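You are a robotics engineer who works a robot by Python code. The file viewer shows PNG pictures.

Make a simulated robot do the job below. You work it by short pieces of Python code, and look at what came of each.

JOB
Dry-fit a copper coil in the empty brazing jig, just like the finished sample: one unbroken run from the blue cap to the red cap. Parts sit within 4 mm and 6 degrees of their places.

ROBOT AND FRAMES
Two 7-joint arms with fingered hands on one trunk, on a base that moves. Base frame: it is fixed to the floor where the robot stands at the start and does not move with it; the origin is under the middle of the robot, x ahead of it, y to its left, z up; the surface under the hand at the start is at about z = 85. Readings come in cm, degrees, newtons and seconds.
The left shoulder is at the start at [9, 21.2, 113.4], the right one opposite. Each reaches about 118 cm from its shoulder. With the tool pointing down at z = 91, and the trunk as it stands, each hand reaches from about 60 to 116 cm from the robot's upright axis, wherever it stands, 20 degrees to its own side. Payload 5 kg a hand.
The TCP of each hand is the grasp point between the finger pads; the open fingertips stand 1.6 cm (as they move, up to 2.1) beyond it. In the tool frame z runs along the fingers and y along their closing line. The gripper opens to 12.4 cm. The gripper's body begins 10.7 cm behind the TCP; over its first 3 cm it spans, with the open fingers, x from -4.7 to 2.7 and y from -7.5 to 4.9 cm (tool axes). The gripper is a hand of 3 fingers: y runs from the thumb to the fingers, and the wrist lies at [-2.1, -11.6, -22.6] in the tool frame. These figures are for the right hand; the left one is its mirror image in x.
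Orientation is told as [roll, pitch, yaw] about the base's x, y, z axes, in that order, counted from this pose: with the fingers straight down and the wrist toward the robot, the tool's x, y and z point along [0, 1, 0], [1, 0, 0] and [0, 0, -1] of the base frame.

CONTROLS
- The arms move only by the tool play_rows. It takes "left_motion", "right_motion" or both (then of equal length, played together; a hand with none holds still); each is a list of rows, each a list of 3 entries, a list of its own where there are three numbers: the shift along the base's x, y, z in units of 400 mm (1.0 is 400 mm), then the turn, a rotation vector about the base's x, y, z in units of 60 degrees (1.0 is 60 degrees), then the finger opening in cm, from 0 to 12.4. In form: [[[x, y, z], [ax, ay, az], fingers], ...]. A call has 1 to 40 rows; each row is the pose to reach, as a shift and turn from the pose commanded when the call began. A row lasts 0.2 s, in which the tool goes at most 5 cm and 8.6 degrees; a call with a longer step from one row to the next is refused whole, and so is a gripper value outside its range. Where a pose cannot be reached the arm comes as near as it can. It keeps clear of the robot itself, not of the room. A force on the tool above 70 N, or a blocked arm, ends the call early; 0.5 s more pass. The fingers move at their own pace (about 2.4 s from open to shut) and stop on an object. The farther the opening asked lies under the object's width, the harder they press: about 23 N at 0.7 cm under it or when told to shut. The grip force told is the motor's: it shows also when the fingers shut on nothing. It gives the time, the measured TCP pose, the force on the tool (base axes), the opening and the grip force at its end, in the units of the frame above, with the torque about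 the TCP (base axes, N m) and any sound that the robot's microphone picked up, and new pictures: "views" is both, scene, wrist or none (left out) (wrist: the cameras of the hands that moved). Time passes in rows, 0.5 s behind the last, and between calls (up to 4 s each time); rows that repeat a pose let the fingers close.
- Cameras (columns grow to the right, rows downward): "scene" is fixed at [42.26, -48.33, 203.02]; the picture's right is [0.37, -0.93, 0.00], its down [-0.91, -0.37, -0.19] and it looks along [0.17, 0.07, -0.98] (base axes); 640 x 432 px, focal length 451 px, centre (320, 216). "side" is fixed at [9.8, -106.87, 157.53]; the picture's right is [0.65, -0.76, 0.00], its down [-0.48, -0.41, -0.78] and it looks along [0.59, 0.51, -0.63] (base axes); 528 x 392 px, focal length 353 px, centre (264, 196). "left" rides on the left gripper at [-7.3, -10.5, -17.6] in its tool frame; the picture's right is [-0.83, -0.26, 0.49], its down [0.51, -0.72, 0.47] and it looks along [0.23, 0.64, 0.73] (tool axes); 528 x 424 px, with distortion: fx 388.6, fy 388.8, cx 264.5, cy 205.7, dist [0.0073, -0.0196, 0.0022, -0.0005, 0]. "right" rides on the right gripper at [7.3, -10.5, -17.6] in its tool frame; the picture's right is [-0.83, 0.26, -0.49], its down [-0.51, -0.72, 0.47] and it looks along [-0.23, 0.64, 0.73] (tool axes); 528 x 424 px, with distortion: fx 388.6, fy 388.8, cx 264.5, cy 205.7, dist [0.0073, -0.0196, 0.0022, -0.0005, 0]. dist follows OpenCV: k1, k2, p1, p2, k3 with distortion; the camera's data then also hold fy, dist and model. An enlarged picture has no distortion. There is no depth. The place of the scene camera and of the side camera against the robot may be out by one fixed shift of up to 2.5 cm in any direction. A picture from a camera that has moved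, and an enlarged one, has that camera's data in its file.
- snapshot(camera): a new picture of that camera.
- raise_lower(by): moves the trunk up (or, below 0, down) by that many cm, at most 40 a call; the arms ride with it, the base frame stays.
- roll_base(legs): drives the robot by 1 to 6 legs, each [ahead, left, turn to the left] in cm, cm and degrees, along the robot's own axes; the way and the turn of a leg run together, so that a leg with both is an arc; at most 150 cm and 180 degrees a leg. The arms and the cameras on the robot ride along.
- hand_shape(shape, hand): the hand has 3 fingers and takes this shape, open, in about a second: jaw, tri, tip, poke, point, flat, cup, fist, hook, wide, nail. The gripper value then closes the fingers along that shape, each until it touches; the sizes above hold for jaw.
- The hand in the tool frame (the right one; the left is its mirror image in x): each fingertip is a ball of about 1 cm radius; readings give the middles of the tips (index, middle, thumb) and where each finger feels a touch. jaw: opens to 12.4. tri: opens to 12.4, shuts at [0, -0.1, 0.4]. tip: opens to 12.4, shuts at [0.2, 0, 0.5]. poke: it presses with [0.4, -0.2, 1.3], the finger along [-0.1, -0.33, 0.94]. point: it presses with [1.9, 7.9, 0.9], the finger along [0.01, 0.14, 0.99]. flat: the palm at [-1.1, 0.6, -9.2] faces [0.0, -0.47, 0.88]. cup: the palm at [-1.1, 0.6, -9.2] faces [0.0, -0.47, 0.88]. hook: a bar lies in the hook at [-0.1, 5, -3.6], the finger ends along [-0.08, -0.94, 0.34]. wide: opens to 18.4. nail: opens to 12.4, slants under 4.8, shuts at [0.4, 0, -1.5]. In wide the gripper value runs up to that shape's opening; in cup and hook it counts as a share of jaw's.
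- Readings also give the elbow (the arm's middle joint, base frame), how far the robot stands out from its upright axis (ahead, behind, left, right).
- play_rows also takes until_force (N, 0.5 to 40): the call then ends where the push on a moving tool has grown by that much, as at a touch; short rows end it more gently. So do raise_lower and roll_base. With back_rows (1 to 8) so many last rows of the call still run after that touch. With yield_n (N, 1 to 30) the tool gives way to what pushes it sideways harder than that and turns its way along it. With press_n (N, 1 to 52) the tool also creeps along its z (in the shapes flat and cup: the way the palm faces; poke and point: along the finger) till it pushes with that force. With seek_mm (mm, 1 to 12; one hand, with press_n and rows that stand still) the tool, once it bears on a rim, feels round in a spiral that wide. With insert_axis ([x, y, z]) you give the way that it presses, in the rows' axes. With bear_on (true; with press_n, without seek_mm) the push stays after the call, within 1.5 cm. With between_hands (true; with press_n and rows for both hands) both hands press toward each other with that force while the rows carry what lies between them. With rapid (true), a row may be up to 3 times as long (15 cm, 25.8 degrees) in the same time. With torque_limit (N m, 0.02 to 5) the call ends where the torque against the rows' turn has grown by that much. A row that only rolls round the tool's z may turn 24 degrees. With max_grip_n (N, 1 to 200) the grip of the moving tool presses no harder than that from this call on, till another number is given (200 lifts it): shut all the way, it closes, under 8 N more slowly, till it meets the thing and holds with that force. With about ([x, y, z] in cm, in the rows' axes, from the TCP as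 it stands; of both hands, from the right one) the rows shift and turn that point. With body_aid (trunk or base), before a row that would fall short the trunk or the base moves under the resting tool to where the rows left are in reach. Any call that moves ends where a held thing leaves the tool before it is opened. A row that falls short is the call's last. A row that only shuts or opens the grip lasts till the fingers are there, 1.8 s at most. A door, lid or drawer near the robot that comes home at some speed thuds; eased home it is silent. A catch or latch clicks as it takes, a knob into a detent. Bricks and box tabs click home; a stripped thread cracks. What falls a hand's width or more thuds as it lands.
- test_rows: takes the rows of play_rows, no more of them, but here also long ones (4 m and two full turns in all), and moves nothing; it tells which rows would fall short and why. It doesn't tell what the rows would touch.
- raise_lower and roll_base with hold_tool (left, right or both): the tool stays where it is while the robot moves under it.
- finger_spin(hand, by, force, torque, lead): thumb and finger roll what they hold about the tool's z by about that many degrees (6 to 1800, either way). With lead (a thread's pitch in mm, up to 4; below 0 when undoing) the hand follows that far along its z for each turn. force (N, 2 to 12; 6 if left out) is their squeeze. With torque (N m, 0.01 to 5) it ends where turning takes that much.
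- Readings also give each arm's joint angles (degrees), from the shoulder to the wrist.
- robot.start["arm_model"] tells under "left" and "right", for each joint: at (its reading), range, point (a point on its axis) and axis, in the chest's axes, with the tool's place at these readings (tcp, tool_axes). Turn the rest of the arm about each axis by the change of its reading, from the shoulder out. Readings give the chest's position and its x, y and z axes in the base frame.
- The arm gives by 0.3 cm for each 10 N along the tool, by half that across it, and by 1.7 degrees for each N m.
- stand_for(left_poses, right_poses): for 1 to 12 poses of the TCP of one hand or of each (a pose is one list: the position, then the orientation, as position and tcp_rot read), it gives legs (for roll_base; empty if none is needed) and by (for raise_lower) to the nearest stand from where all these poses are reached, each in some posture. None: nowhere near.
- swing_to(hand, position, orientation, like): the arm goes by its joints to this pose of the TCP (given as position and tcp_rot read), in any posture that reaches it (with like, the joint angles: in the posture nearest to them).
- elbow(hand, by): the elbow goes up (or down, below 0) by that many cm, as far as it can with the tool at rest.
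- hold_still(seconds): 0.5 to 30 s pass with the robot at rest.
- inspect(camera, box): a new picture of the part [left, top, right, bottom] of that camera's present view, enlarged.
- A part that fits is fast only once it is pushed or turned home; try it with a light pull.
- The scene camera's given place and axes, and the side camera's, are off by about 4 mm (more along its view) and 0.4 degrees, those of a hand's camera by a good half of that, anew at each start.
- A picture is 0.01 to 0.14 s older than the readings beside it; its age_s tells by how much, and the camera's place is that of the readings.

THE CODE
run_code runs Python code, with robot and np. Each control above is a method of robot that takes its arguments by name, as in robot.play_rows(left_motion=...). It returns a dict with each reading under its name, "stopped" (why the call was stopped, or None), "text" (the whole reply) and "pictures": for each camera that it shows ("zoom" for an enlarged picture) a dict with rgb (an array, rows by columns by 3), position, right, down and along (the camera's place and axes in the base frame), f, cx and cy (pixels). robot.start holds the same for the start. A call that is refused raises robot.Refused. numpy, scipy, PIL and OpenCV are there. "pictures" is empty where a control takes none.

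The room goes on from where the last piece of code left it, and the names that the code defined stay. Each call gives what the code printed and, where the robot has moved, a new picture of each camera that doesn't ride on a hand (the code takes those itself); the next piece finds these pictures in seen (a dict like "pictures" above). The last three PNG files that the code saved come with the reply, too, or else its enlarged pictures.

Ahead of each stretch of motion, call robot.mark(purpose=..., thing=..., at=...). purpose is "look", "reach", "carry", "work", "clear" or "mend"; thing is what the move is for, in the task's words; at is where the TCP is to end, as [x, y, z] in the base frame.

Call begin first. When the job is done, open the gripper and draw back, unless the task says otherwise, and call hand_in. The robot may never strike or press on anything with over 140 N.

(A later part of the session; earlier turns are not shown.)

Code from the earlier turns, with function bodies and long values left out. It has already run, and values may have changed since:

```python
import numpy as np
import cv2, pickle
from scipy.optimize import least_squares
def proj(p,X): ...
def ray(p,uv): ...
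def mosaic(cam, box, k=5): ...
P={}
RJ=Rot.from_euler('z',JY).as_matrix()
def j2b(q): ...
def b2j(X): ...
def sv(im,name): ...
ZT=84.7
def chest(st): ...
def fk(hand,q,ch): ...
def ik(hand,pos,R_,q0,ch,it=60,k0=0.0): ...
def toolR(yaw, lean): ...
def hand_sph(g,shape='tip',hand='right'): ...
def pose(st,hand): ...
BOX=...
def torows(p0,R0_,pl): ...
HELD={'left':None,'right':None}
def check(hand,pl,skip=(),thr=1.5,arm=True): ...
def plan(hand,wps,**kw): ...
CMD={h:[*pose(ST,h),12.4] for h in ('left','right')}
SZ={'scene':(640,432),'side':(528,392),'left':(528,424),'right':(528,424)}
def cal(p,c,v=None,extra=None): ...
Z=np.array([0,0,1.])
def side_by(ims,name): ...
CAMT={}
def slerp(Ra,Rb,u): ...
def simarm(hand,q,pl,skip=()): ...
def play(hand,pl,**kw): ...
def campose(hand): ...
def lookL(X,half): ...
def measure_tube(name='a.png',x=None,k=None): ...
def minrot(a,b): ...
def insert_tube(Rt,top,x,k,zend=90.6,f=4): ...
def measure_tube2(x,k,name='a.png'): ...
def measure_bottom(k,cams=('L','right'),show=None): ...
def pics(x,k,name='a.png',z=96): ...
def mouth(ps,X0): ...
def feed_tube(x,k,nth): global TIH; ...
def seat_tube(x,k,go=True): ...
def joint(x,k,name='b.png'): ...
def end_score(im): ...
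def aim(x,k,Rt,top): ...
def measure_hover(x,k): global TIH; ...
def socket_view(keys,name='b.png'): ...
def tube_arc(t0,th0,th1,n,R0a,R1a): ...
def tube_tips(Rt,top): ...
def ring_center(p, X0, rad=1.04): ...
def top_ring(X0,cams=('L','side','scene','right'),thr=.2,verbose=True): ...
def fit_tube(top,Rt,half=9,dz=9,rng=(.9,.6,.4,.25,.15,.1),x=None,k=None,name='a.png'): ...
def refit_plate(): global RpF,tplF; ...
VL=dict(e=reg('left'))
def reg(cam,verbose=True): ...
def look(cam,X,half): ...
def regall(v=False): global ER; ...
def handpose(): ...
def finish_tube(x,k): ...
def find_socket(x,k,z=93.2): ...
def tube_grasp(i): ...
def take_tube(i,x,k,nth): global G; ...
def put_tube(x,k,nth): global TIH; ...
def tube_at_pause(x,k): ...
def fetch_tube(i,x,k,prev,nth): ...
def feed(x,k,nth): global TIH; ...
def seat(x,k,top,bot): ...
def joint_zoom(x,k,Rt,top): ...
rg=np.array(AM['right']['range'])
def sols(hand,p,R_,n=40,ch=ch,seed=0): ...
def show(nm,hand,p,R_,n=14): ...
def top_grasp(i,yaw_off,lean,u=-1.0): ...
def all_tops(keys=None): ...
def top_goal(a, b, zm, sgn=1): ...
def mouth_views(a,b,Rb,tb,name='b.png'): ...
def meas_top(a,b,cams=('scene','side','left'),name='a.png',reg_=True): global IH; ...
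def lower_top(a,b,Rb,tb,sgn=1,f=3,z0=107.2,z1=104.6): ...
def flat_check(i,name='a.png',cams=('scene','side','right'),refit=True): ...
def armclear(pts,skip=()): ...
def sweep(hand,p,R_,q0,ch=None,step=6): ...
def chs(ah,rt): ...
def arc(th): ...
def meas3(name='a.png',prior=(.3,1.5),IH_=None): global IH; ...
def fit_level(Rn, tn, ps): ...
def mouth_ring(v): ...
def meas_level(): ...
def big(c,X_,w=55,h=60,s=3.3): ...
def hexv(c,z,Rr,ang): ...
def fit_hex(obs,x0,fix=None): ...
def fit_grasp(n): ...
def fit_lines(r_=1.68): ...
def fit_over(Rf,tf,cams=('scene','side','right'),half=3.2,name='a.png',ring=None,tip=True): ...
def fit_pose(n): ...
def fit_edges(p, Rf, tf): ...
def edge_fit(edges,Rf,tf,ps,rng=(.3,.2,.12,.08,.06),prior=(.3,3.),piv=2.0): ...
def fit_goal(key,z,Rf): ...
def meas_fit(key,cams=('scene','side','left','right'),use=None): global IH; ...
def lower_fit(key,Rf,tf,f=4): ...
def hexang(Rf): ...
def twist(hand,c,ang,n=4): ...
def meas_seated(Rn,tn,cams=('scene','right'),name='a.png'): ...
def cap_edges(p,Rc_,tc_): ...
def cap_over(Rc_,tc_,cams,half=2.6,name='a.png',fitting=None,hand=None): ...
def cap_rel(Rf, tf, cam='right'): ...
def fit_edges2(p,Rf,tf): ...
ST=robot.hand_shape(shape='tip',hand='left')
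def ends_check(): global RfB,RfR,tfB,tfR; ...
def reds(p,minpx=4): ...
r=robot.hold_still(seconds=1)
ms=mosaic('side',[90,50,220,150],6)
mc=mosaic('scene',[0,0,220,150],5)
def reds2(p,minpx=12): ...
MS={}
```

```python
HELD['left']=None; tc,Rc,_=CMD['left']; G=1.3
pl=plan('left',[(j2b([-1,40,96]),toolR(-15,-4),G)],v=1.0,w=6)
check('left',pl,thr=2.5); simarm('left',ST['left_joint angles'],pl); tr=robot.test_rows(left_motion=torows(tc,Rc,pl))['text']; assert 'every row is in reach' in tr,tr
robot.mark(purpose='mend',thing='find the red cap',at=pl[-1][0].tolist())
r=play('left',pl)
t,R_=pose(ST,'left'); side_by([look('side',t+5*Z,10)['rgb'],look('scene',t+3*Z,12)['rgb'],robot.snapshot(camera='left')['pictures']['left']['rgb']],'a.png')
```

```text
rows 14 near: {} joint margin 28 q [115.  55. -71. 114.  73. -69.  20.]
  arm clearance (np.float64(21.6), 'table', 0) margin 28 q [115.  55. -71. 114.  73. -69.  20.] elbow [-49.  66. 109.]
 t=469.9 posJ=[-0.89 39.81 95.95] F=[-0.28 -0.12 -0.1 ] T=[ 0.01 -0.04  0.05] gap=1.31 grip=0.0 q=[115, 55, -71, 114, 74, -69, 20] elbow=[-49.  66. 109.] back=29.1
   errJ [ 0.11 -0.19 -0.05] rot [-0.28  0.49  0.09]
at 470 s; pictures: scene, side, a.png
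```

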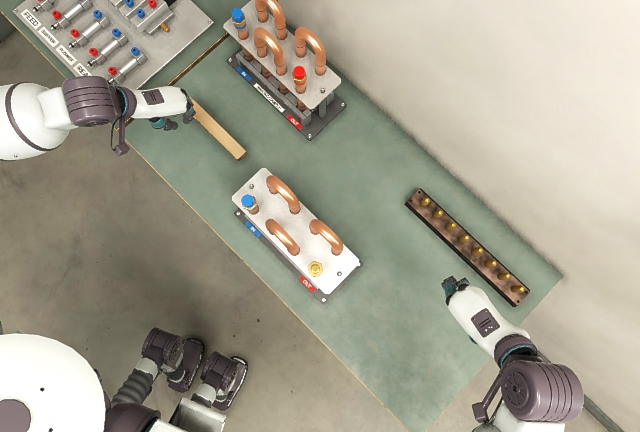

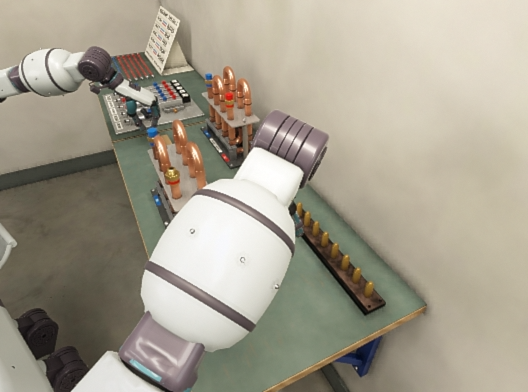

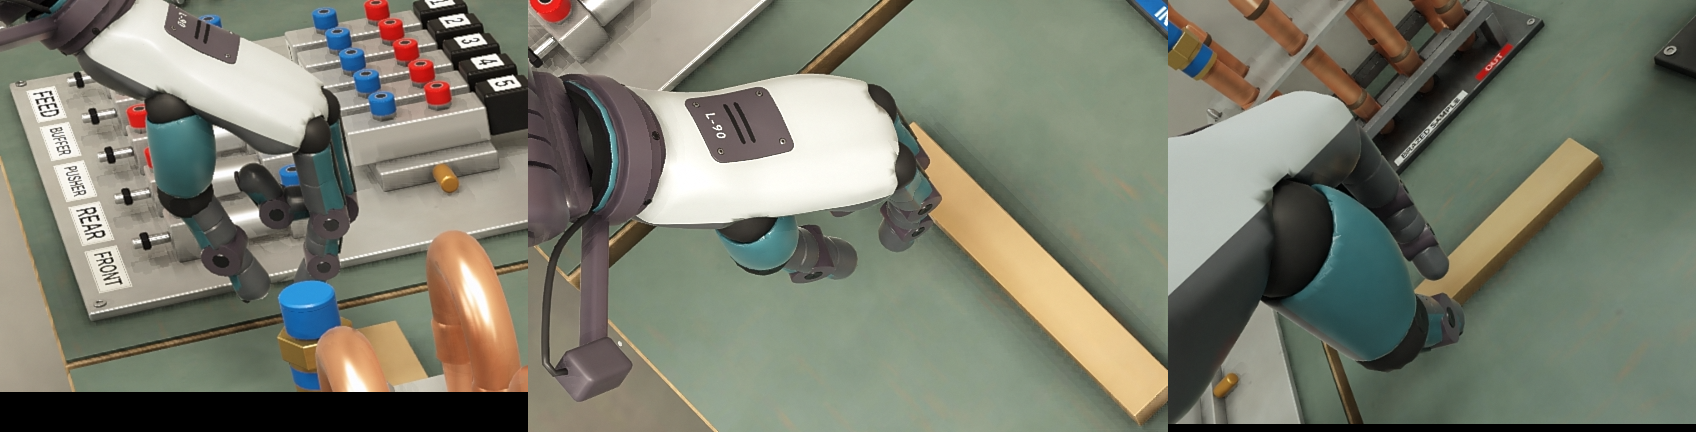

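```python
def search(cams=('scene','side','left','right'),k=3,z=None):
    for c in cams:
        W_,H_=SZ[c]; m=mosaic(c,[0,0,W_,H_],k); MS[c]=m; pc=cal(m,c); out=[]
        for uv,n in reds2(m,8):
            o,d=ray(pc,uv); X_=o+d*((ZT+1-o[2])/d[2]) if d[2]<0 else o; F_=o+d*((1-o[2])/d[2]) if d[2]<0 else o
            out.append((np.round(uv).astype(int).tolist(),n,'bench',np.round(b2j(X_)[:2]).astype(int).tolist(),'floor',np.round(b2j(F_)[:2]).astype(int).tolist()))
        print(c); [print('   ',*o) for o in out]
search(('scene','side','left'))
sv(MS['left']['rgb'],'c.png'); sv(MS['scene']['rgb'][:700,:1100],'a.png'); sv(mosaic('side',[90,40,270,170],6)['rgb'],'b.png')
```

```text
scene
    [118, 1] 26 bench [-4, 100] floor [-2, 185]
    [457, 11] 366 bench [18, 77] floor [36, 144]
    [170, 45] 398 bench [-4, 93] floor [-1, 173]
    [225, 100] 397 bench [-4, 85] floor [-1, 159]
    [281, 156] 389 bench [-4, 77] floor [-1, 145]
    [897, 213] 803 bench [33, 33] floor [62, 68]
    [337, 213] 387 bench [-4, 69] floor [-1, 131]
    [896, 253] 17 bench [30, 30] floor [57, 63]
    [884, 366] 626 bench [21, 23] floor [42, 51]
    [921, 851] 623 bench [-7, -10] floor [-6, -6]
side
    [416, 168] 59 bench [16, 155] floor [52, 440]
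    [401, 169] 57 bench [13, 156] floor [45, 441]
    [388, 174] 76 bench [10, 154] floor [39, 438]
    [372, 176] 74 bench [7, 154] floor [32, 438]
    [356, 176] 58 bench [4, 155] floor [26, 441]
    [416, 193] 48 bench [13, 139] floor [45, 405]
    [367, 196] 26 bench [4, 142] floor [26, 412]
    [388, 203] 21 bench [7, 136] floor [32, 398]
    [404, 202] 17 bench [10, 135] floor [39, 397]
    [448, 214] 41 bench [16, 125] floor [52, 374]
    [415, 220] 25 bench [10, 125] floor [39, 373]
    [435, 222] 11 bench [13, 122] floor [45, 367]
    [384, 228] 18 bench [4, 123] floor [26, 370]
    [402, 227] 13 bench [7, 122] floor [32, 367]
    [507, 270] 567 bench [19, 94] floor [59, 305]
    [687, 290] 406 bench [43, 73] floor [112, 259]
    [371, 301] 90 bench [-3, 91] floor [9, 300]
    [689, 318] 109 bench [39, 63] floor [104, 236]
    [670, 466] 69 bench [21, 25] floor [64, 153]
    [680, 479] 89 bench [21, 22] floor [64, 146]
    [522, 547] 213 bench [1, 17] floor [18, 134]
left
    [973, 189] 2572 bench [22, 23] floor [130, -12]
at 470 s; pictures: c.png, a.png, b.png
```

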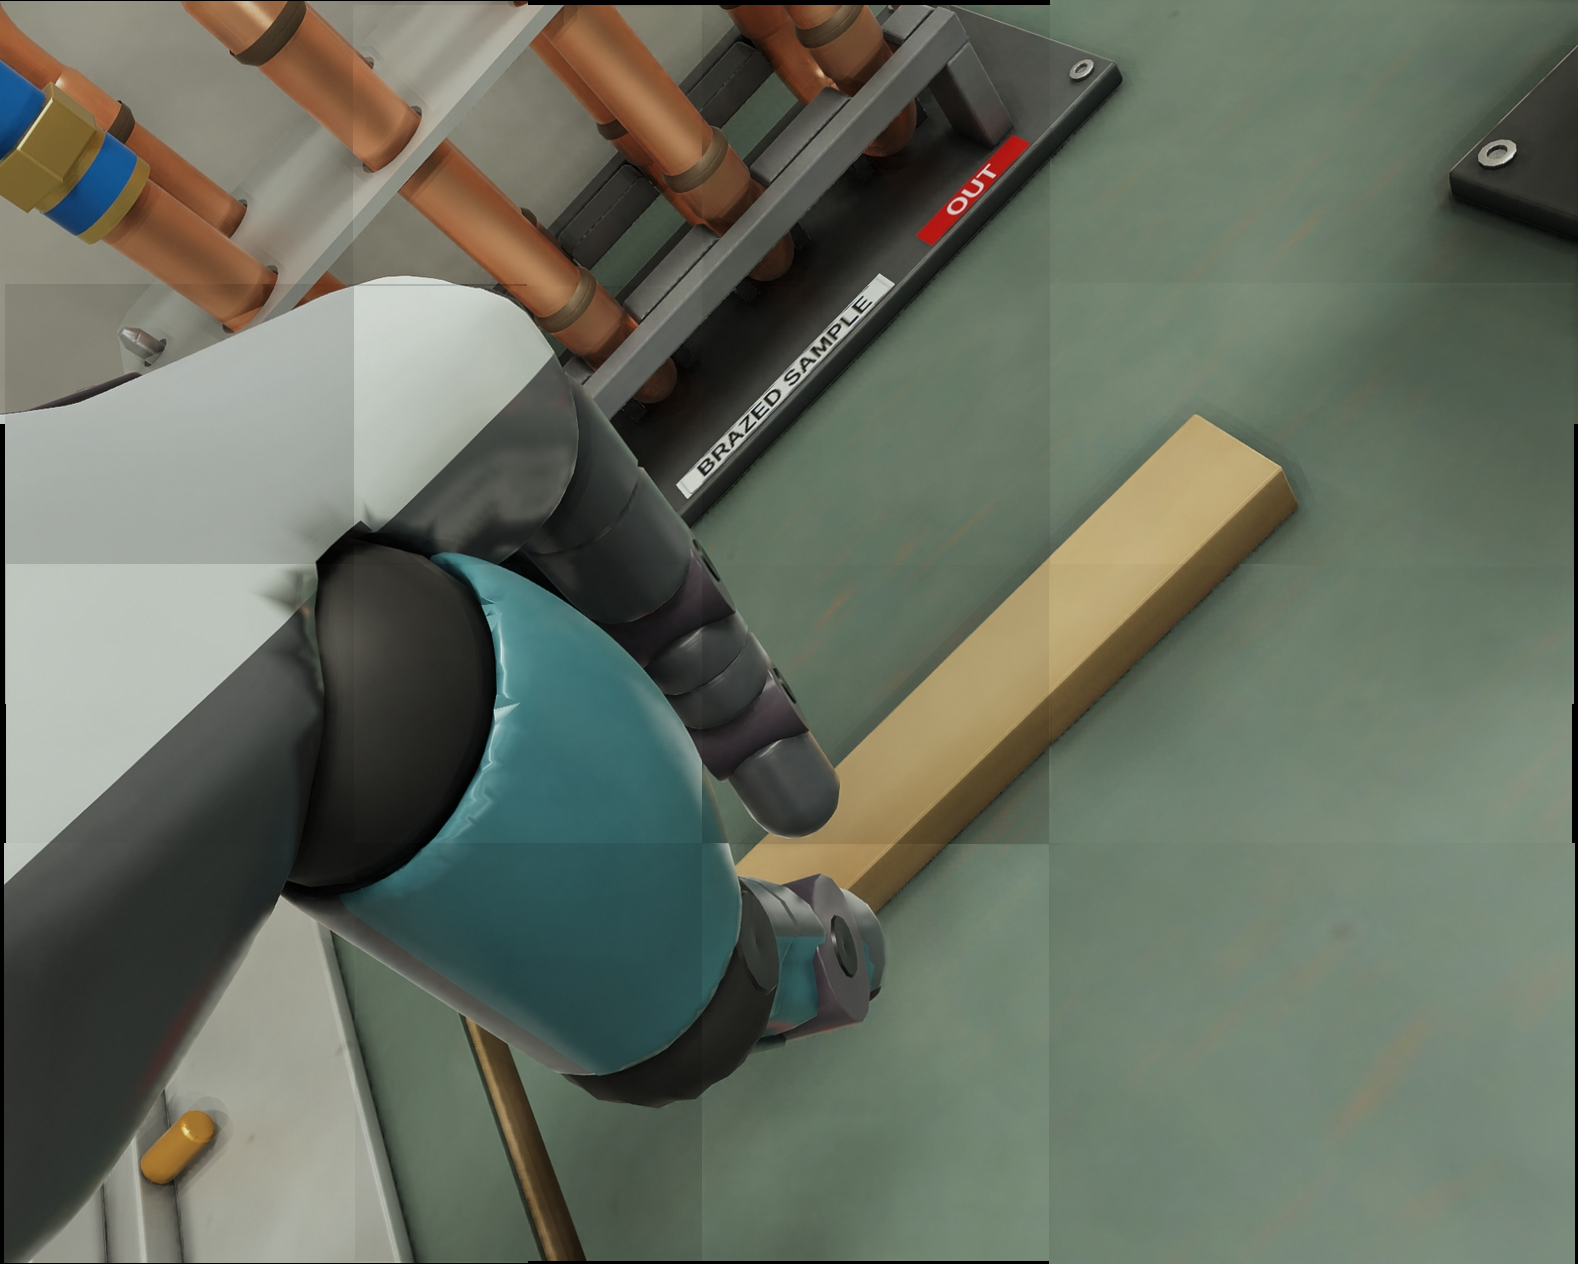

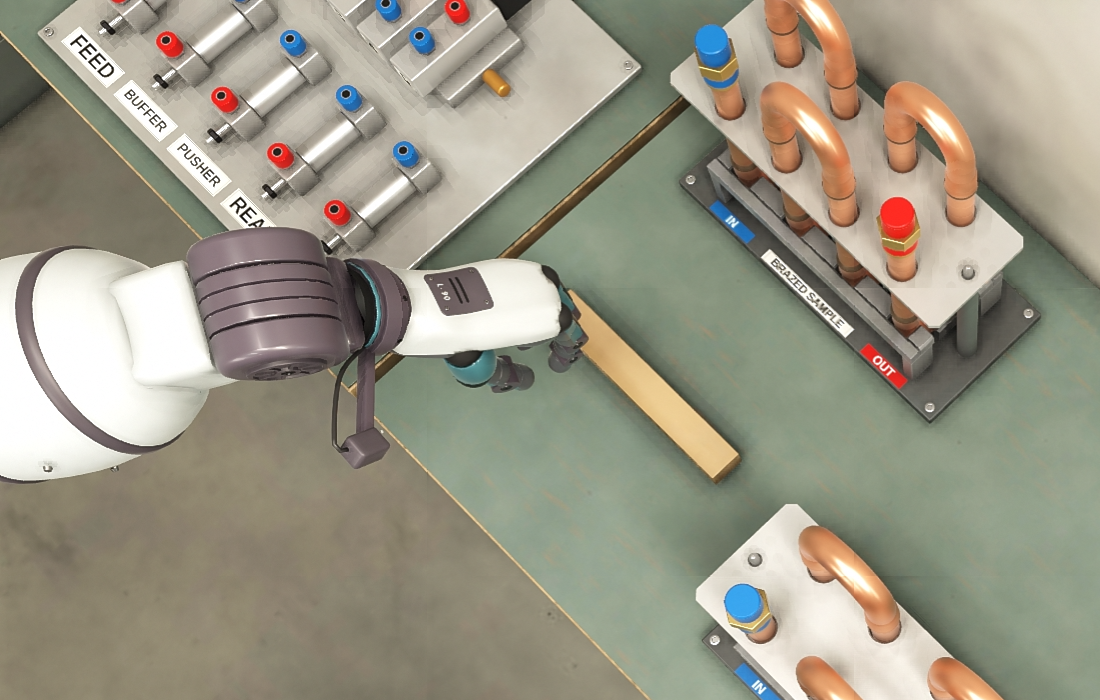

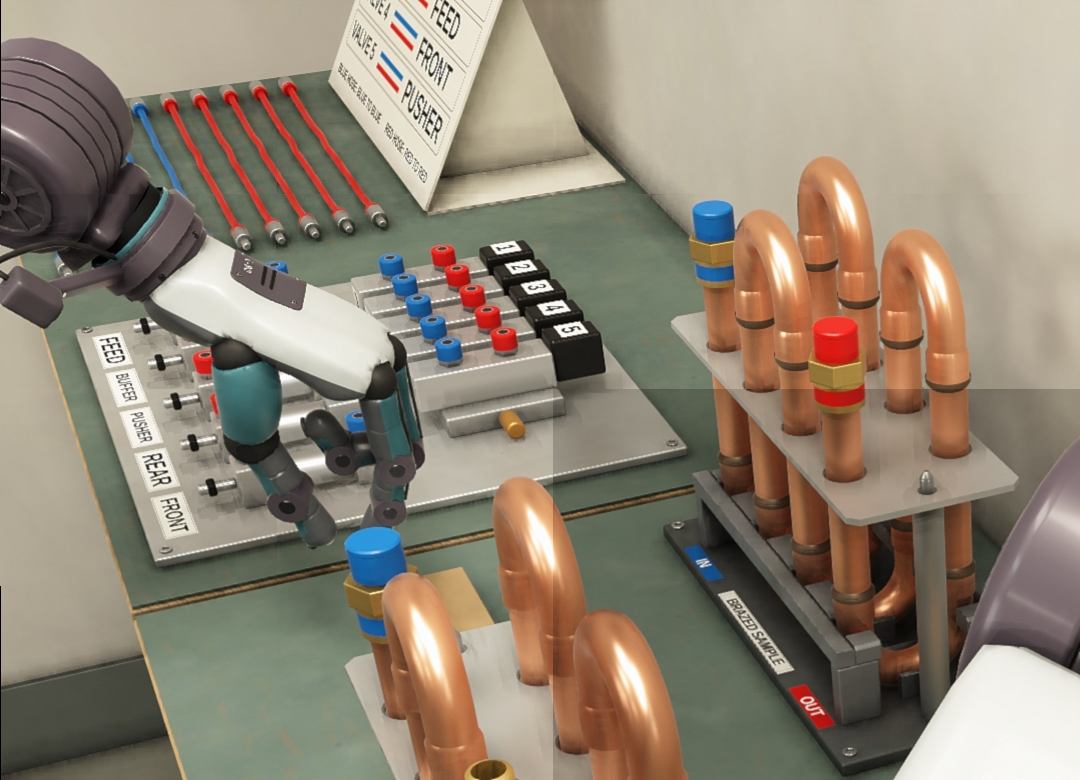

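```python
def cam_at(hand,p_,R_):
    Rc_=R_@CAMT[hand][0].T if False else None
    A=CAMT[hand][0]; pos=p_+R_@CAMT[hand][1]; M=(R_@A)  # columns: right, down, along
    return pos,M
t,R_=campose('left'); pos,M=cam_at('left',t,R_); pl_=robot.snapshot(camera='left')['pictures']['left']; print(pos,pl_['position'],M[:,2],pl_['along'])
gx,gy=np.meshgrid(np.arange(-125,-20,7.),np.arange(10,125,7.)); FP=j2b(np.c_[gx.ravel(),gy.ravel(),np.zeros(gx.size)]); wt=np.exp(-((gy.ravel()-45)/35)**2/2)*np.exp(-((gx.ravel()+85)/35)**2/2)
def cover(hand,p_,R_,FP=FP):
    pos,M=cam_at(hand,p_,R_); c=(FP-pos)@M; u=264+388*c[:,0]/c[:,2]; v=206+388*c[:,1]/c[:,2]
    if hand=='right': u=528-u
    free=(v<85)|(u>np.interp(v,[85,130,270,330,424],[170,215,300,300,150]))
    return (c[:,2]>0)&(u>0)&(u<528)&(v>0)&(v<424)&free
best=[]
for X_ in (-20,-30,-40):
  for Y_ in (50,62,74):
    for z_ in (105,120):
      for yaw in (-90,-110,-130,-150):
        for ln in (0,15,30,45):
            p_=j2b([X_,Y_,z_]); Rq=toolR(yaw,ln); cv_=(cover('left',p_,Rq)*wt).sum()/wt.sum()
            if cv_>.5:
                q,err,m,pts=ik('left',p_,Rq,[110,55,-68,95,115,-85,-80],chest(ST),25,.02)
                if err<.3 and m>8: best.append((round(cv_,2),X_,Y_,z_,yaw,ln,round(m),np.round(b2j(pts[3])).astype(int).tolist()))
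best.sort(reverse=True); [print(b_) for b_ in best[:14]]
```

```text
[ 56.09  -2.14 113.2 ] [ 56.09  -2.14 113.2 ] [ 0.67 -0.17 -0.72] [ 0.67 -0.17 -0.72]
at 470 s; pictures: none, as the robot has not moved
```

```python
best=[]
for X_ in (-20,-35,-50):
  for Y_ in (45,60,75,90):
    for z_ in (105,125):
      for yaw in (-90,-120,-150,-180):
        for ln in (-20,0,20,40,60):
            p_=j2b([X_,Y_,z_]); Rq=toolR(yaw,ln); cv_=(cover('left',p_,Rq)*wt).sum()/wt.sum()
            if cv_>.4:
                q,err,m,pts=ik('left',p_,Rq,[110,55,-68,95,115,-85,-80],chest(ST),25,.02)
                best.append((round(cv_,2),X_,Y_,z_,yaw,ln,round(m),round(err,1),np.round(b2j(pts[3])).astype(int).tolist()))
best.sort(reverse=True); [print(b_) for b_ in [b_ for b_ in best if b_[7]<.3][:14]]; print(best[:5])
```

```text
[(np.float64(0.94), -20, 90, 125, -180, -20, 0, np.float64(23.9), [-38, 56, 133]), (np.float64(0.91), -20, 90, 105, -180, -20, 0, np.float64(21.1), [-34, 57, 122]), (np.float64(0.91), -20, 45, 125, -180, 0, 0, np.float64(11.5), [-48, 57, 139]), (np.float64(0.9), -20, 75, 125, -150, 0, 0, np.float64(18.4), [-44, 57, 136]), (np.float64(0.9), -20, 75, 105, -180, -20, 0, np.float64(16.0), [-49, 64, 124])]
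at 470 s; pictures: none, as the robot has not moved
```

```python
rs=np.random.RandomState(1); q0=np.array(ST['left_joint angles']); ch=chest(ST); res_l=[]
def score_q(q):
    p_,Rq,pts,_=fk('left',q,ch); pj=b2j(p_); e=b2j(pts[3]); s_=hand_sph(2,'tip','left'); W=np.c_[b2j(s_[:,:3]@Rq.T+p_),s_[:,3]]
    pos,M=cam_at('left',p_,Rq); cj=b2j(pos)
    # bench top hides the floor: ray must pass the bench edge
    FJ=b2j(FP); s=(cj[2]-ZT)/cj[2]; vis=(cj[0]+s*(FJ[:,0]-cj[0]))<-14
    cv_=((cover('left',p_,Rq)&vis)*wt).sum()/wt.sum(); mg=np.minimum(q-rg[:,0],rg[:,1]-q).min()
    pen=max(0,-56-W[:,0].min())+max(0,-56-e[0])+max(0,97-(W[:,2]-W[:,3]).min())+max(0,38-W[:,1].min())+max(0,10-mg)+max(0,e[2]-130)+max(0,95-e[2])
    return cv_-.03*pen-.0012*np.linalg.norm((q-q0)*[1.5,1.5,1,1.5,.6,.6,.5]),cv_,pj,Rq,e
for trial in range(6):
    q=q0+rs.randn(7)*[10,10,15,15,40,30,60]; b_=score_q(q)
    for it in range(500):
        qn=q+rs.randn(7)*np.array([6,6,8,8,15,12,20])*(1 if it<300 else .4); s=score_q(qn)
        if s[0]>b_[0]: q,b_=qn,s
    res_l.append((b_[0],q,b_)); print(round(b_[0],2),round(b_[1],2),np.round(q),np.round(b_[2]),'z',b_[3][:,2]@RJ,'y',b_[3][:,1]@RJ,np.round(b_[4]))
```

```text
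0.63 0.82 [ 152.   57. -111.  114.  127. -107.  145.] [-22.  39. 101.] z [-0.16 -0.67 -0.72] y [-0.57  0.66 -0.49] [-54.  65. 125.]
0.71 0.78 [ 128.   64.  -83.  117.  113. -105.   -0.] [-27.  44.  99.] z [-0.67  0.22 -0.71] y [ 0.51 -0.57 -0.65] [-56.  67. 115.]
0.76 0.86 [ 144.   57. -104.   94.  109. -106.    3.] [-19.  56. 101.] z [-0.78  0.05 -0.63] y [ 0.61 -0.21 -0.77] [-52.  65. 122.]
0.79 0.87 [ 143.   56. -102.  104.  113. -104.   -7.] [-21.  49. 101.] z [-0.72  0.26 -0.64] y [ 0.48 -0.48 -0.73] [-51.  65. 122.]
0.84 0.93 [ 151.   56. -110.  115.  113. -104.  -22.] [-26.  47. 101.] z [-0.58  0.52 -0.62] y [ 0.23 -0.63 -0.74] [-53.  65. 125.]
0.65 0.7 [ 128.   62.  -81.  111.  109. -104.    8.] [-23.  46. 100.] z [-0.68  0.08 -0.73] y [ 0.65 -0.4  -0.65] [-55.  67. 115.]
at 470 s; pictures: none, as the robot has not moved
```

```python
_,q,b_=res_l[3]; pv,Rv=j2b(b_[2]),b_[3]; tc,Rc,_=CMD['left']
pl=plan('left',[((tc+pv)/2+2*Z,slerp(Rc,Rv,.5),2.5),(pv,Rv,4)])
check('left',pl,thr=4); simarm('left',ST['left_joint angles'],pl); tr=robot.test_rows(left_motion=torows(tc,Rc,pl))['text']; print(tr); assert 'every row is in reach' in tr
robot.mark(purpose='mend',thing='find the red cap',at=pv.tolist())
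r=play('left',pl); VL['e']=np.zeros(6)
search(('left','scene')); sv(MS['left']['rgb'],'c.png')
```

```text
rows 9 near: {} joint margin 2 q [ 128.   56.  -82.  104.  107. -113.   -4.]
  arm clearance (np.float64(25.0), 'table', 0) margin 2 q [ 128.   56.  -82.  104.  107. -113.   -4.] elbow [-50.  66. 115.]
every row is in reach
left fingertips at the last pose, as now bent (base frame): [[54.4, 13.7, 99.2], [58.6, 12.6, 104.3], [53.8, 15.8, 101.7]]
 t=472.1 posJ=[-21.06  49.08 100.83] F=[-0.24 -0.21 -0.4 ] T=[-0.01 -0.04  0.01] gap=3.89 grip=0.1 q=[134, 56, -89, 104, 109, -110, -4] elbow=[-50.  66. 117.] back=29.1
   errJ [ 0.09 -0.19  0.13] rot [-0.11  0.24 -0.03]
left
scene
    [118, 1] 26 bench [-4, 100] floor [-2, 185]
    [457, 11] 364 bench [18, 77] floor [36, 144]
    [170, 45] 398 bench [-4, 93] floor [-1, 173]
    [227, 89] 19 bench [-3, 86] floor [0, 160]
    [281, 156] 391 bench [-4, 77] floor [-1, 145]
    [897, 213] 813 bench [33, 33] floor [62, 68]
    [337, 213] 389 bench [-4, 69] floor [-1, 131]
    [896, 253] 14 bench [30, 30] floor [57, 63]
    [884, 366] 625 bench [21, 23] floor [42, 51]
    [921, 851] 623 bench [-7, -10] floor [-6, -6]
at 472 s; pictures: scene, side, c.png
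```

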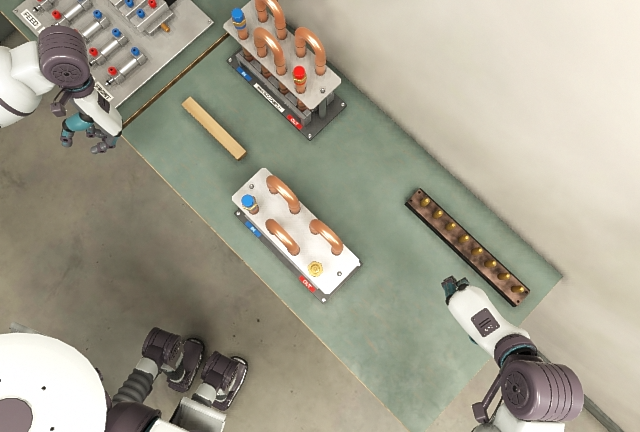

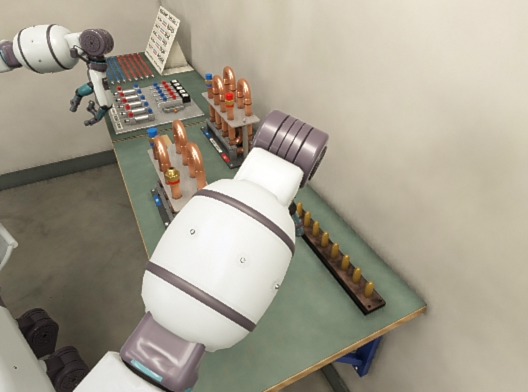

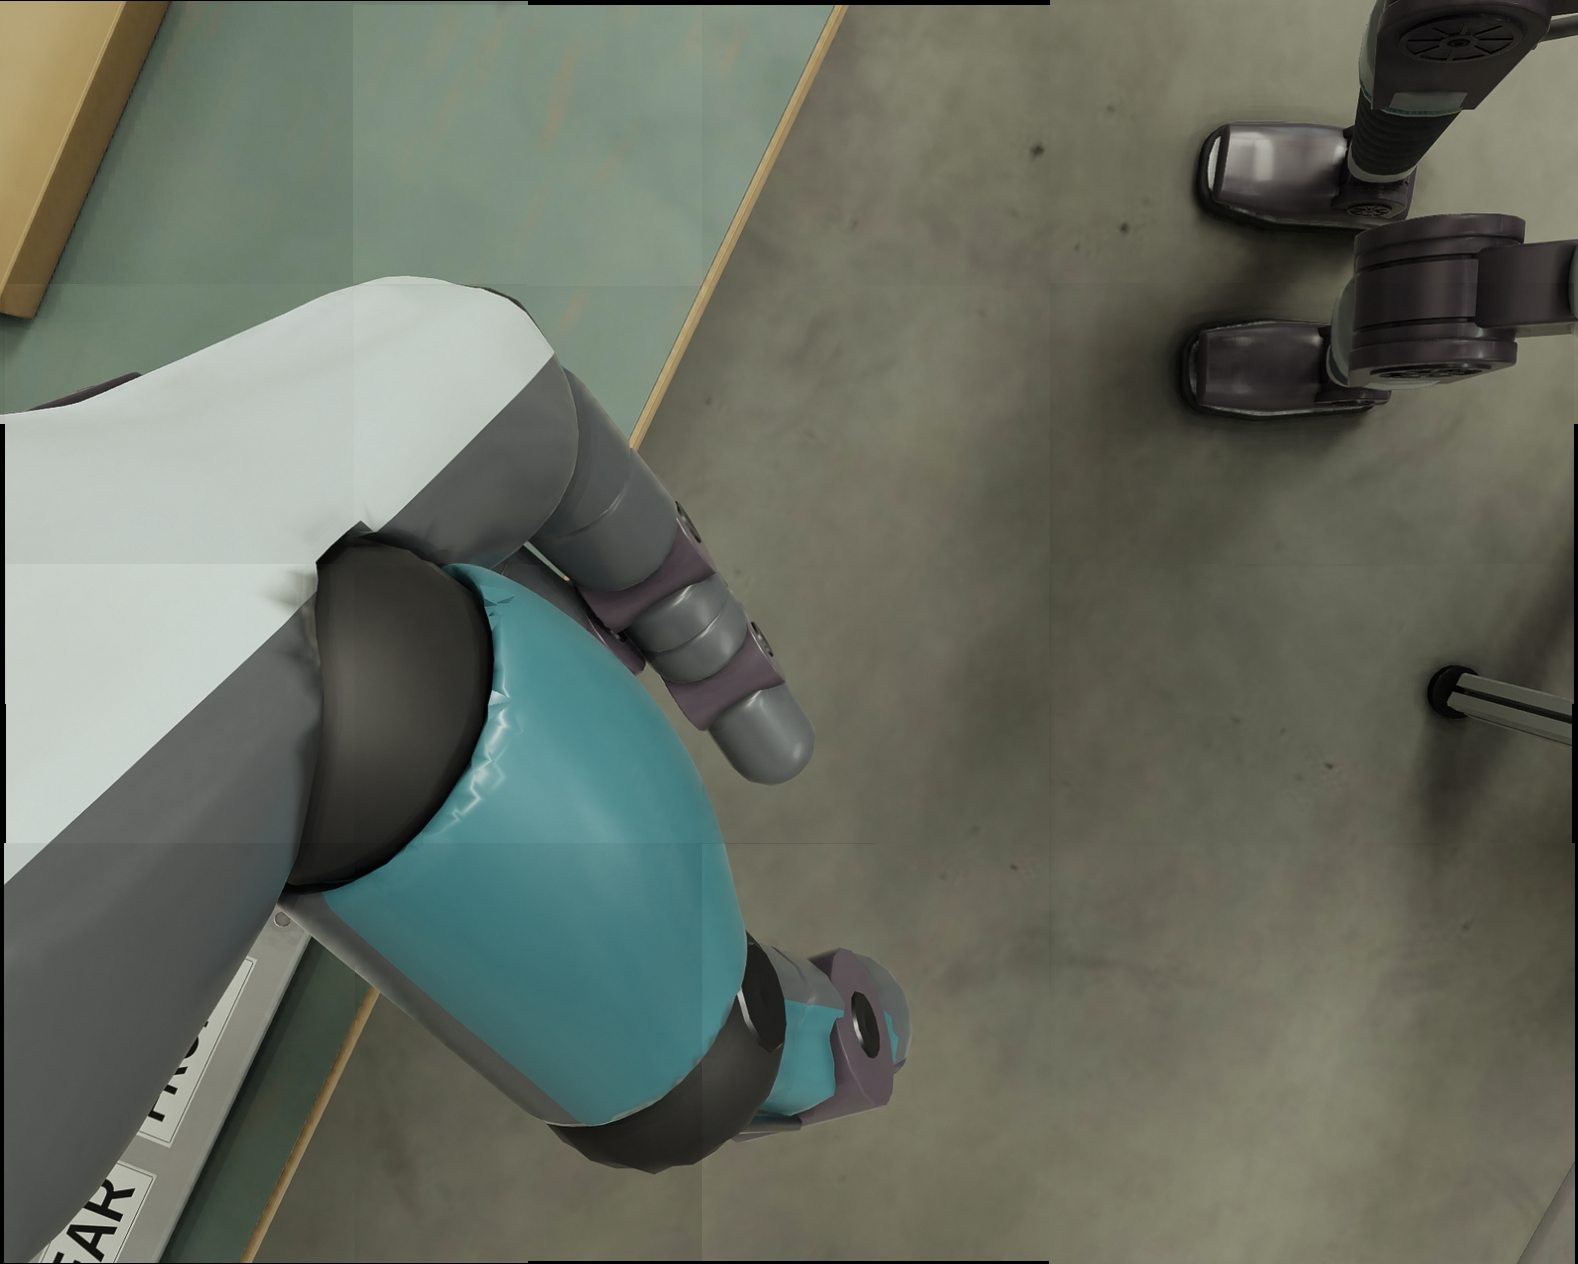

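```python
pc=cal(MS['left'],'left')
for uv in ((1450,690),(1572,5),(1572,1260),(1520,1260),(850,5),(260,1260)):
    o,d=ray(pc,np.array(uv)); print(uv,np.round(b2j(o+d*(-o[2]/d[2]))))
m1=mosaic('scene',[200,0,370,150],6); m2=mosaic('side',[185,60,275,175],6); m3=mosaic('right',[210,0,330,130],6)
for m in (m1,m2,m3): print([(np.round(c).astype(int).tolist(),n) for c,n in reds2(m,3)])
sv(m1['rgb'],'a.png'); sv(m2['rgb'],'b.png'); sv(m3['rgb'],'c.png')
```

```text
(1450, 690) [-101.   28.    0.]
(1572, 5) [-76. -41.   0.]
(1572, 1260) [-149.   81.    0.]
(1520, 1260) [-143.   84.    0.]
(850, 5) [-9. -6.  0.]
(260, 1260) [ -9. 142.  -0.]
[([594, 429], 3719), ([599, 503], 371), ([567, 732], 2523)]
[([265, 221], 1655), ([269, 277], 543), ([300, 413], 12), ([242, 587], 817)]
[([223, 199], 2750)]
at 472 s; pictures: a.png, b.png, c.png
```

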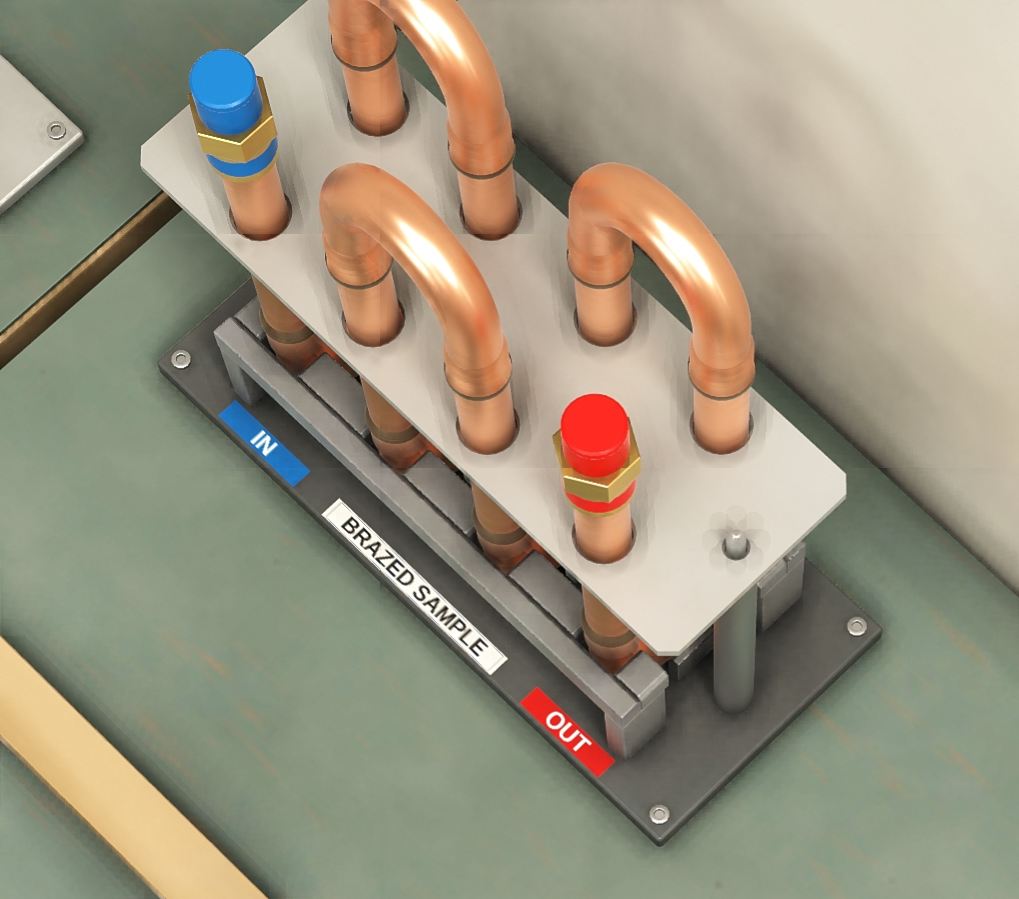

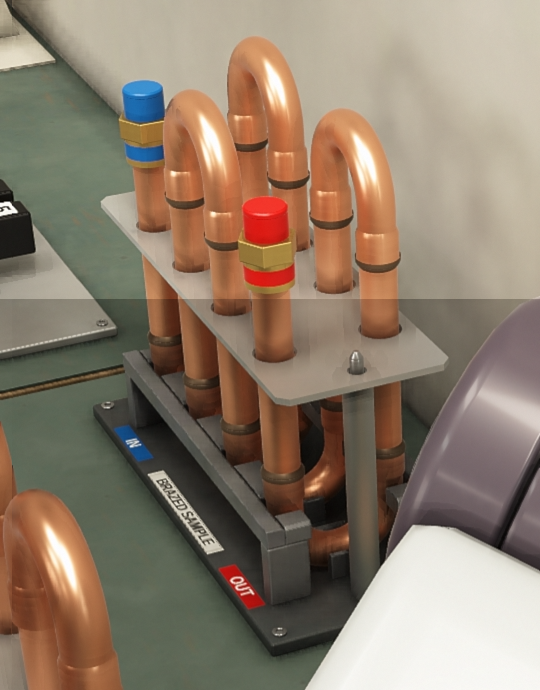

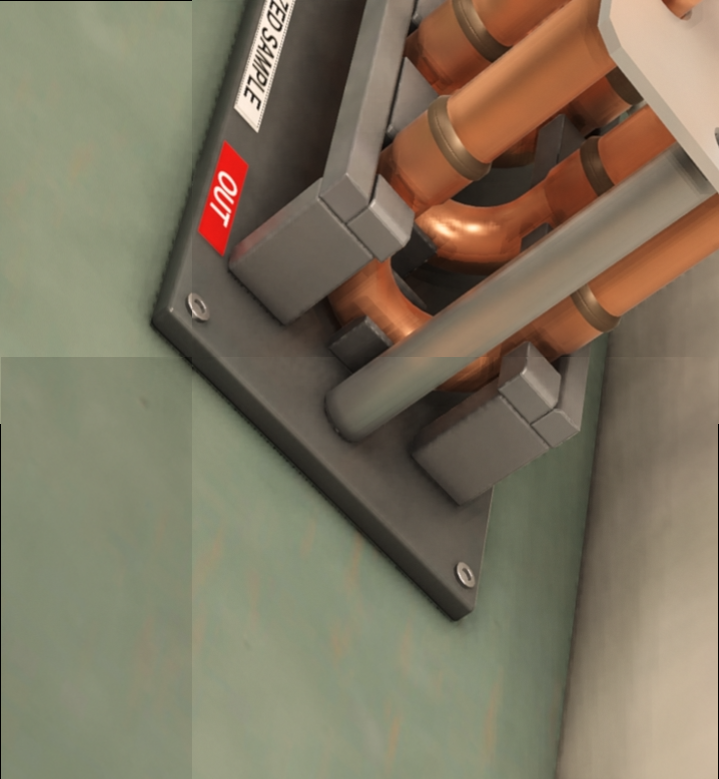

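```python
BOX['valvekit']=((-14,56,85),(32,108,95))
gx2,gy2=np.meshgrid(np.arange(27,40,3.),np.arange(36,90,4.)); BP=j2b(np.c_[gx2.ravel(),gy2.ravel(),np.full(gx2.size,86)]); BJ=b2j(BP); keep=~((BJ[:,0]<35)&(BJ[:,1]<50)); BP,BJ=BP[keep],BJ[keep]; w2=np.exp(-((BJ[:,1]-50)/22)**2/2)
def seen_past(cj):
    s=np.linspace(0,1,40)[:,None,None]; Q=cj+s*(BJ[None]-cj); ins=(Q[...,0]>23)&(Q[...,0]<33.5)&(Q[...,1]>18)&(Q[...,1]<47.5)&(Q[...,2]<102); return ~ins.any(0)
best=[]
for X_ in (5,12,18,24):
  for Y_ in (52,60,68,76):
    for z_ in (102,110):
      for yaw in (-30,0,30,60):
        for ln in (-30,-15,0,15):
            p_=j2b([X_,Y_,z_]); Rq=toolR(yaw,ln); pos,M=cam_at('left',p_,Rq); cv_=((cover('left',p_,Rq,BP)&seen_past(b2j(pos)))*w2).sum()/w2.sum()
            if cv_>.5: best.append((round(cv_,2),X_,Y_,z_,yaw,ln))
best.sort(reverse=True); n=0
for b_ in best:
    p_=j2b(b_[1:4]); Rq=toolR(*b_[4:]); q,err,m,pts=ik('left',p_,Rq,[115,55,-71,100,74,-69,20],chest(ST),25,.02)
    if err<.3 and m>12: print(b_,np.round(q),np.round(b2j(pts[3]))); n+=1
    if n>8: break
```

```text
(np.float64(0.86), 18, 76, 110, -30, -30) [127.  38. -66.  48.  83. -65. -56.] [-36.  60. 116.]
(np.float64(0.86), 18, 68, 110, -30, -30) [126.  40. -68.  63.  79. -65. -42.] [-38.  61. 115.]
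(np.float64(0.86), 12, 76, 110, -30, -30) [126.  47. -66.  62.  83. -66. -50.] [-43.  63. 115.]
(np.float64(0.83), 24, 68, 102, -30, -30) [123.  33. -69.  52.  79. -58. -47.] [-33.  57. 112.]
(np.float64(0.83), 18, 60, 110, -30, -30) [126.  40. -69.  73.  75. -66. -31.] [-38.  61. 115.]
(np.float64(0.83), 12, 68, 110, -30, -30) [125.  48. -67.  75.  79. -66. -38.] [-44.  64. 114.]
(np.float64(0.83), 5, 76, 110, -30, -30) [124.  56. -65.  74.  85. -67. -46.] [-50.  66. 114.]
(np.float64(0.83), 5, 68, 110, 30, 15) [123.  55. -64.  80.  77. -75.  35.] [-49.  66. 113.]
(np.float64(0.83), 5, 60, 110, 30, 0) [127.  51. -70.  90.  66. -86.  43.] [-46.  65. 115.]
at 472 s; pictures: none, as the robot has not moved
```

```python
pv,Rv=j2b([14,67,110]),toolR(-30,-30); tc,Rc,_=CMD['left']
pl=plan('left',[(j2b([-8,54,109]),slerp(Rc,Rv,.4),4),(pv,Rv,4)])
w=check('left',pl,thr=5); simarm('left',ST['left_joint angles'],pl); tr=robot.test_rows(left_motion=torows(tc,Rc,pl))['text']; assert 'every row is in reach' in tr,tr
robot.mark(purpose='mend',thing='find the red cap',at=pv.tolist())
r=play('left',pl); VL['e']=np.zeros(6)
search(('left',)); sv(MS['left']['rgb'],'c.png')
```

```text
rows 12 near: {} joint margin 6 q [129.  47. -75.  72.  82. -63. -37.]
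  arm clearance (np.float64(20.8), 'valvekit', 0) margin 6 q [129.  47. -75.  72.  82. -63. -37.] elbow [-43.  63. 116.]
 t=474.9 posJ=[ 14.05  67.06 110.11] F=[-0.33 -0.25 -0.3 ] T=[ 0.01 -0.01  0.01] gap=3.9 grip=0.2 q=[131, 47, -79, 72, 84, -61, -37] elbow=[-43.  63. 118.] back=29.1
   errJ [0.05 0.06 0.11] rot [0.21 0.57 0.29]
left
    [1129, 169] 1595 bench [38, 45] floor [134, 13]
    [1221, 1017] 3509 bench [20, 75] floor [73, 113]
    [1170, 1149] 3459 bench [20, 81] floor [73, 131]
    [1116, 1254] 1119 bench [20, 85] floor [74, 148]
at 475 s; pictures: scene, side, c.png
```

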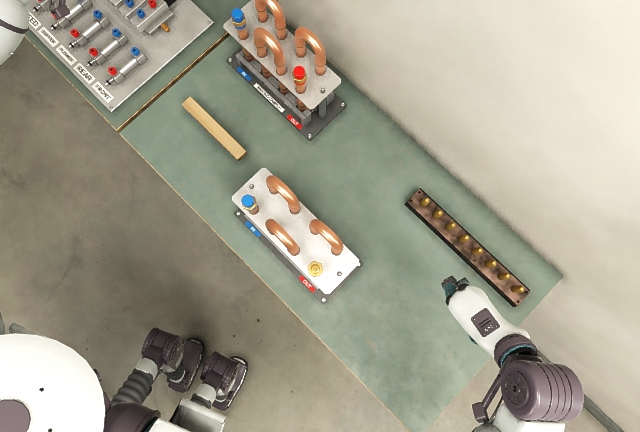

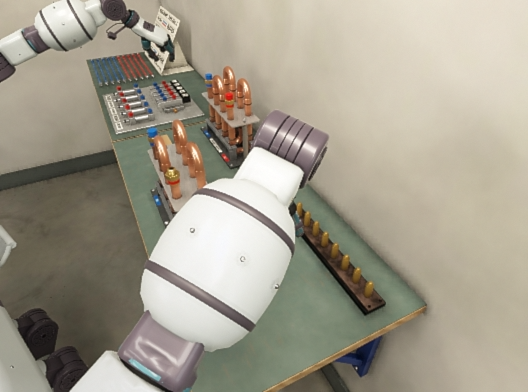

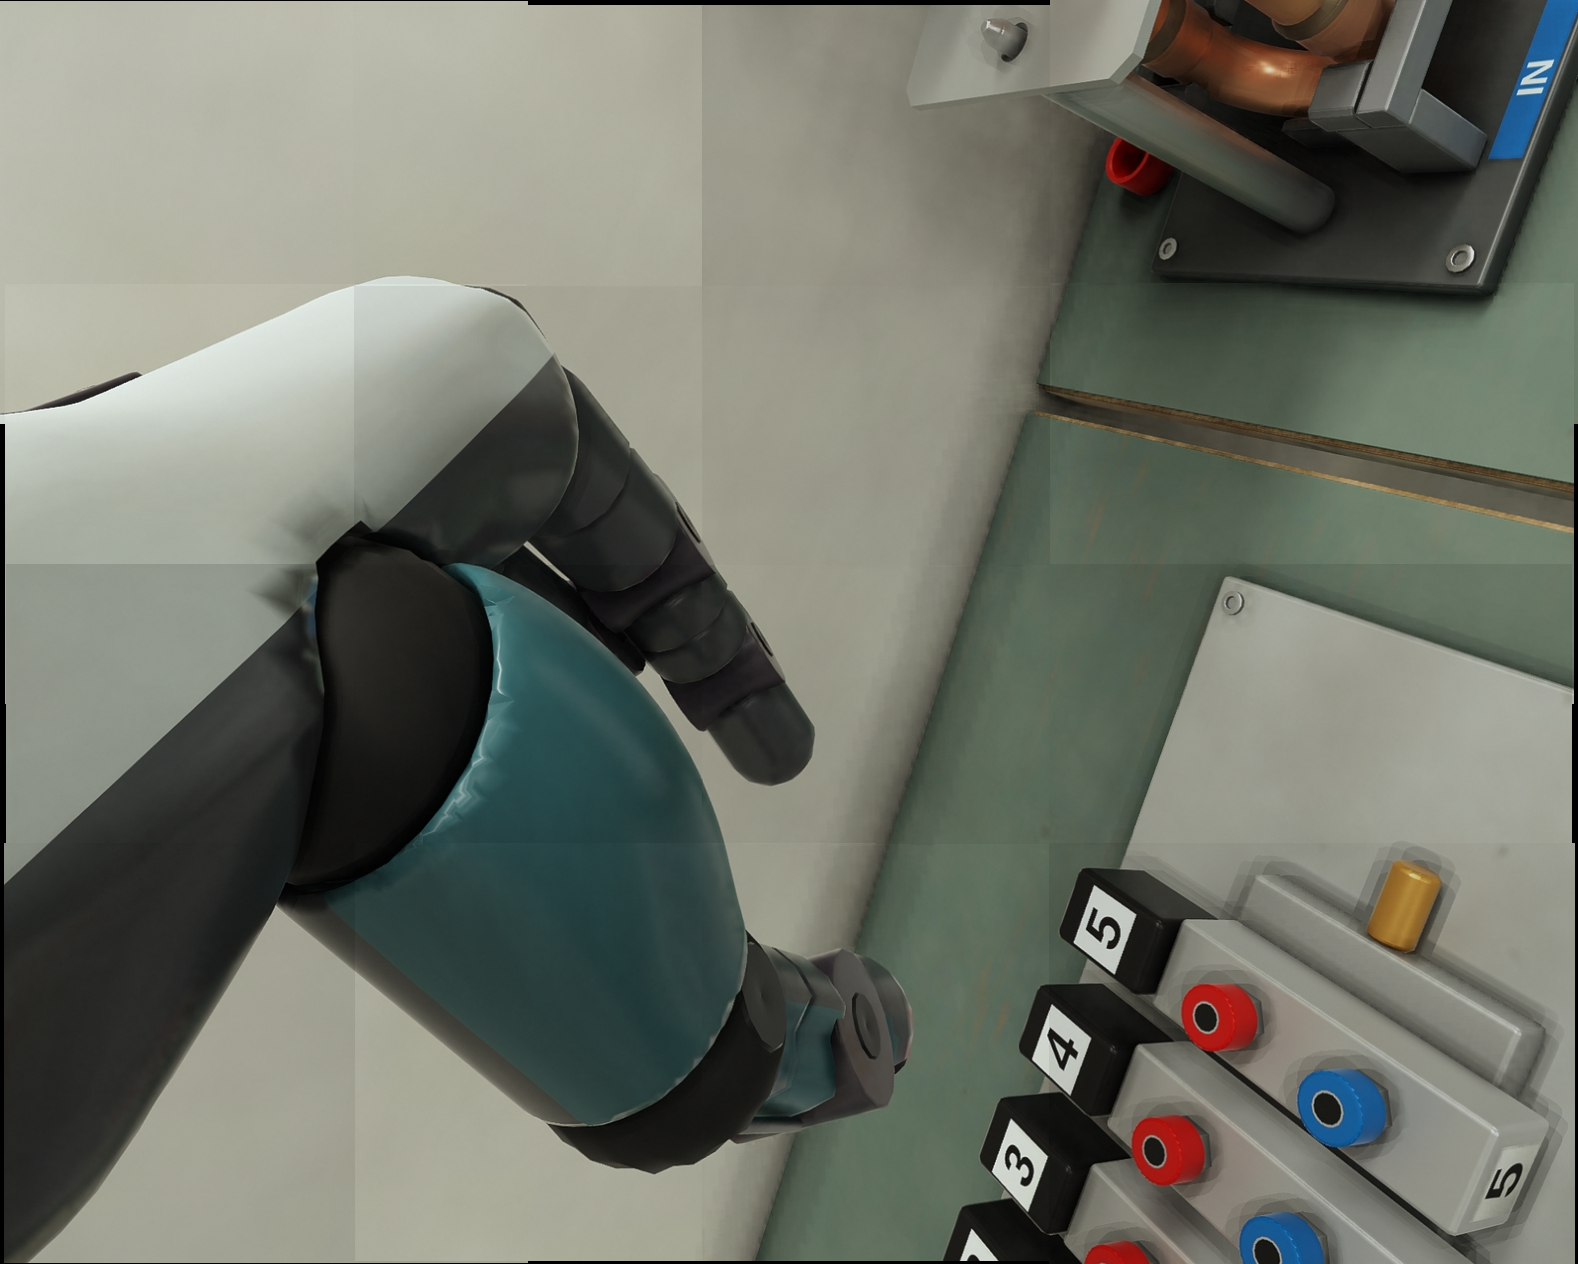

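```python
P['sBI']=P['sFI']+P['sBO']-P['sFO']
for n in ('sFI','sFO','sBO','sBI'): print(n,b2j(P[n]))
pL=cal(MS['left'],'left'); print(proj(pL,np.array([P['sFI'],P['sBI']])))
obs=[(P['sFI'],(1460,258)),(P['sBI'],(1168,249))]
def res(e): q=cal(MS['left'],'left',extra=e); return np.concatenate([(proj(q,X_)[0]-np.array(uv))/1.0 for X_,uv in obs]+[e/[.1,.1,.1,.12,.12,.12]])
eL=least_squares(res,np.zeros(6)).x; print(eL); pL=cal(MS['left'],'left',extra=eL); VL['e']=eL
def on(p,uv,z): o,d=ray(p,np.array(uv,float)); return b2j(o+d*((z-o[2])/d[2]))
for nm,uv,z in (('wall/bench corner',(1039,384),ZT),('wall',(1098,200),ZT),('bench edge',(1572,484),ZT),('bench2 corner',(1028,411),ZT),('bench2 edge',(1572,528),ZT),('base corner BI',(1152,268),85.85),('base corner FI',(1484,289),85.85),('kit corner',(1226,576),85.7),('kit edge',(1572,690),85.7),('wall2',(850,960),ZT),('plate corner a',(909,95),100.9),('plate corner b',(915,107),100.9),('plate corner c',(1113,80),100.9),('plate corner d',(1140,52),100.9),('post foot',(1312,205),85.85),('pin',(1012,42),100.9),('valve5 top',(1062,930),90),('valve5 top b',(1087,868),90)):
    print(nm,on(pL,uv,z))
c0=j2b([37.7,44.7,ZT]); p=look('left',c0+Z,2); sv(cv2.resize(p['rgb'],None,fx=1.6,fy=1.6),'a.png'); pz=p
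```

```text
sFI [21.47 48.58 86.09]
sFO [21.54 17.42 86.08]
sBO [34.13 17.47 86.09]
sBI [34.06 48.63 86.1 ]
[[1462.73  250.57]
 [1169.89  243.19]]
[-0.06 -0.1   0.02 -0.1   0.05 -0.07]
wall/bench corner [40.49 54.82 84.98]
wall [40.52 46.17 84.98]
bench edge [16.13 54.8  84.98]
bench2 corner [40.65 56.15 84.98]
bench2 edge [15.65 56.05 84.98]
base corner BI [34.86 49.36 85.85]
base corner FI [20.46 49.46 85.85]
kit corner [26.12 60.55 85.7 ]
kit edge [13.61 60.51 85.7 ]
wall2 [40.73 85.5  84.98]
plate corner a [ 32.68  48.15 100.9 ]
plate corner b [ 32.09  48.59 100.9 ]
plate corner c [ 22.77  48.6  100.9 ]
plate corner d [ 22.08  47.96 100.9 ]
post foot [28.01 46.77 85.85]
pin [ 27.77  47.03 100.9 ]
valve5 top [24.17 74.24 90.  ]
valve5 top b [24.04 71.71 90.  ]
at 475 s; pictures: a.png
```

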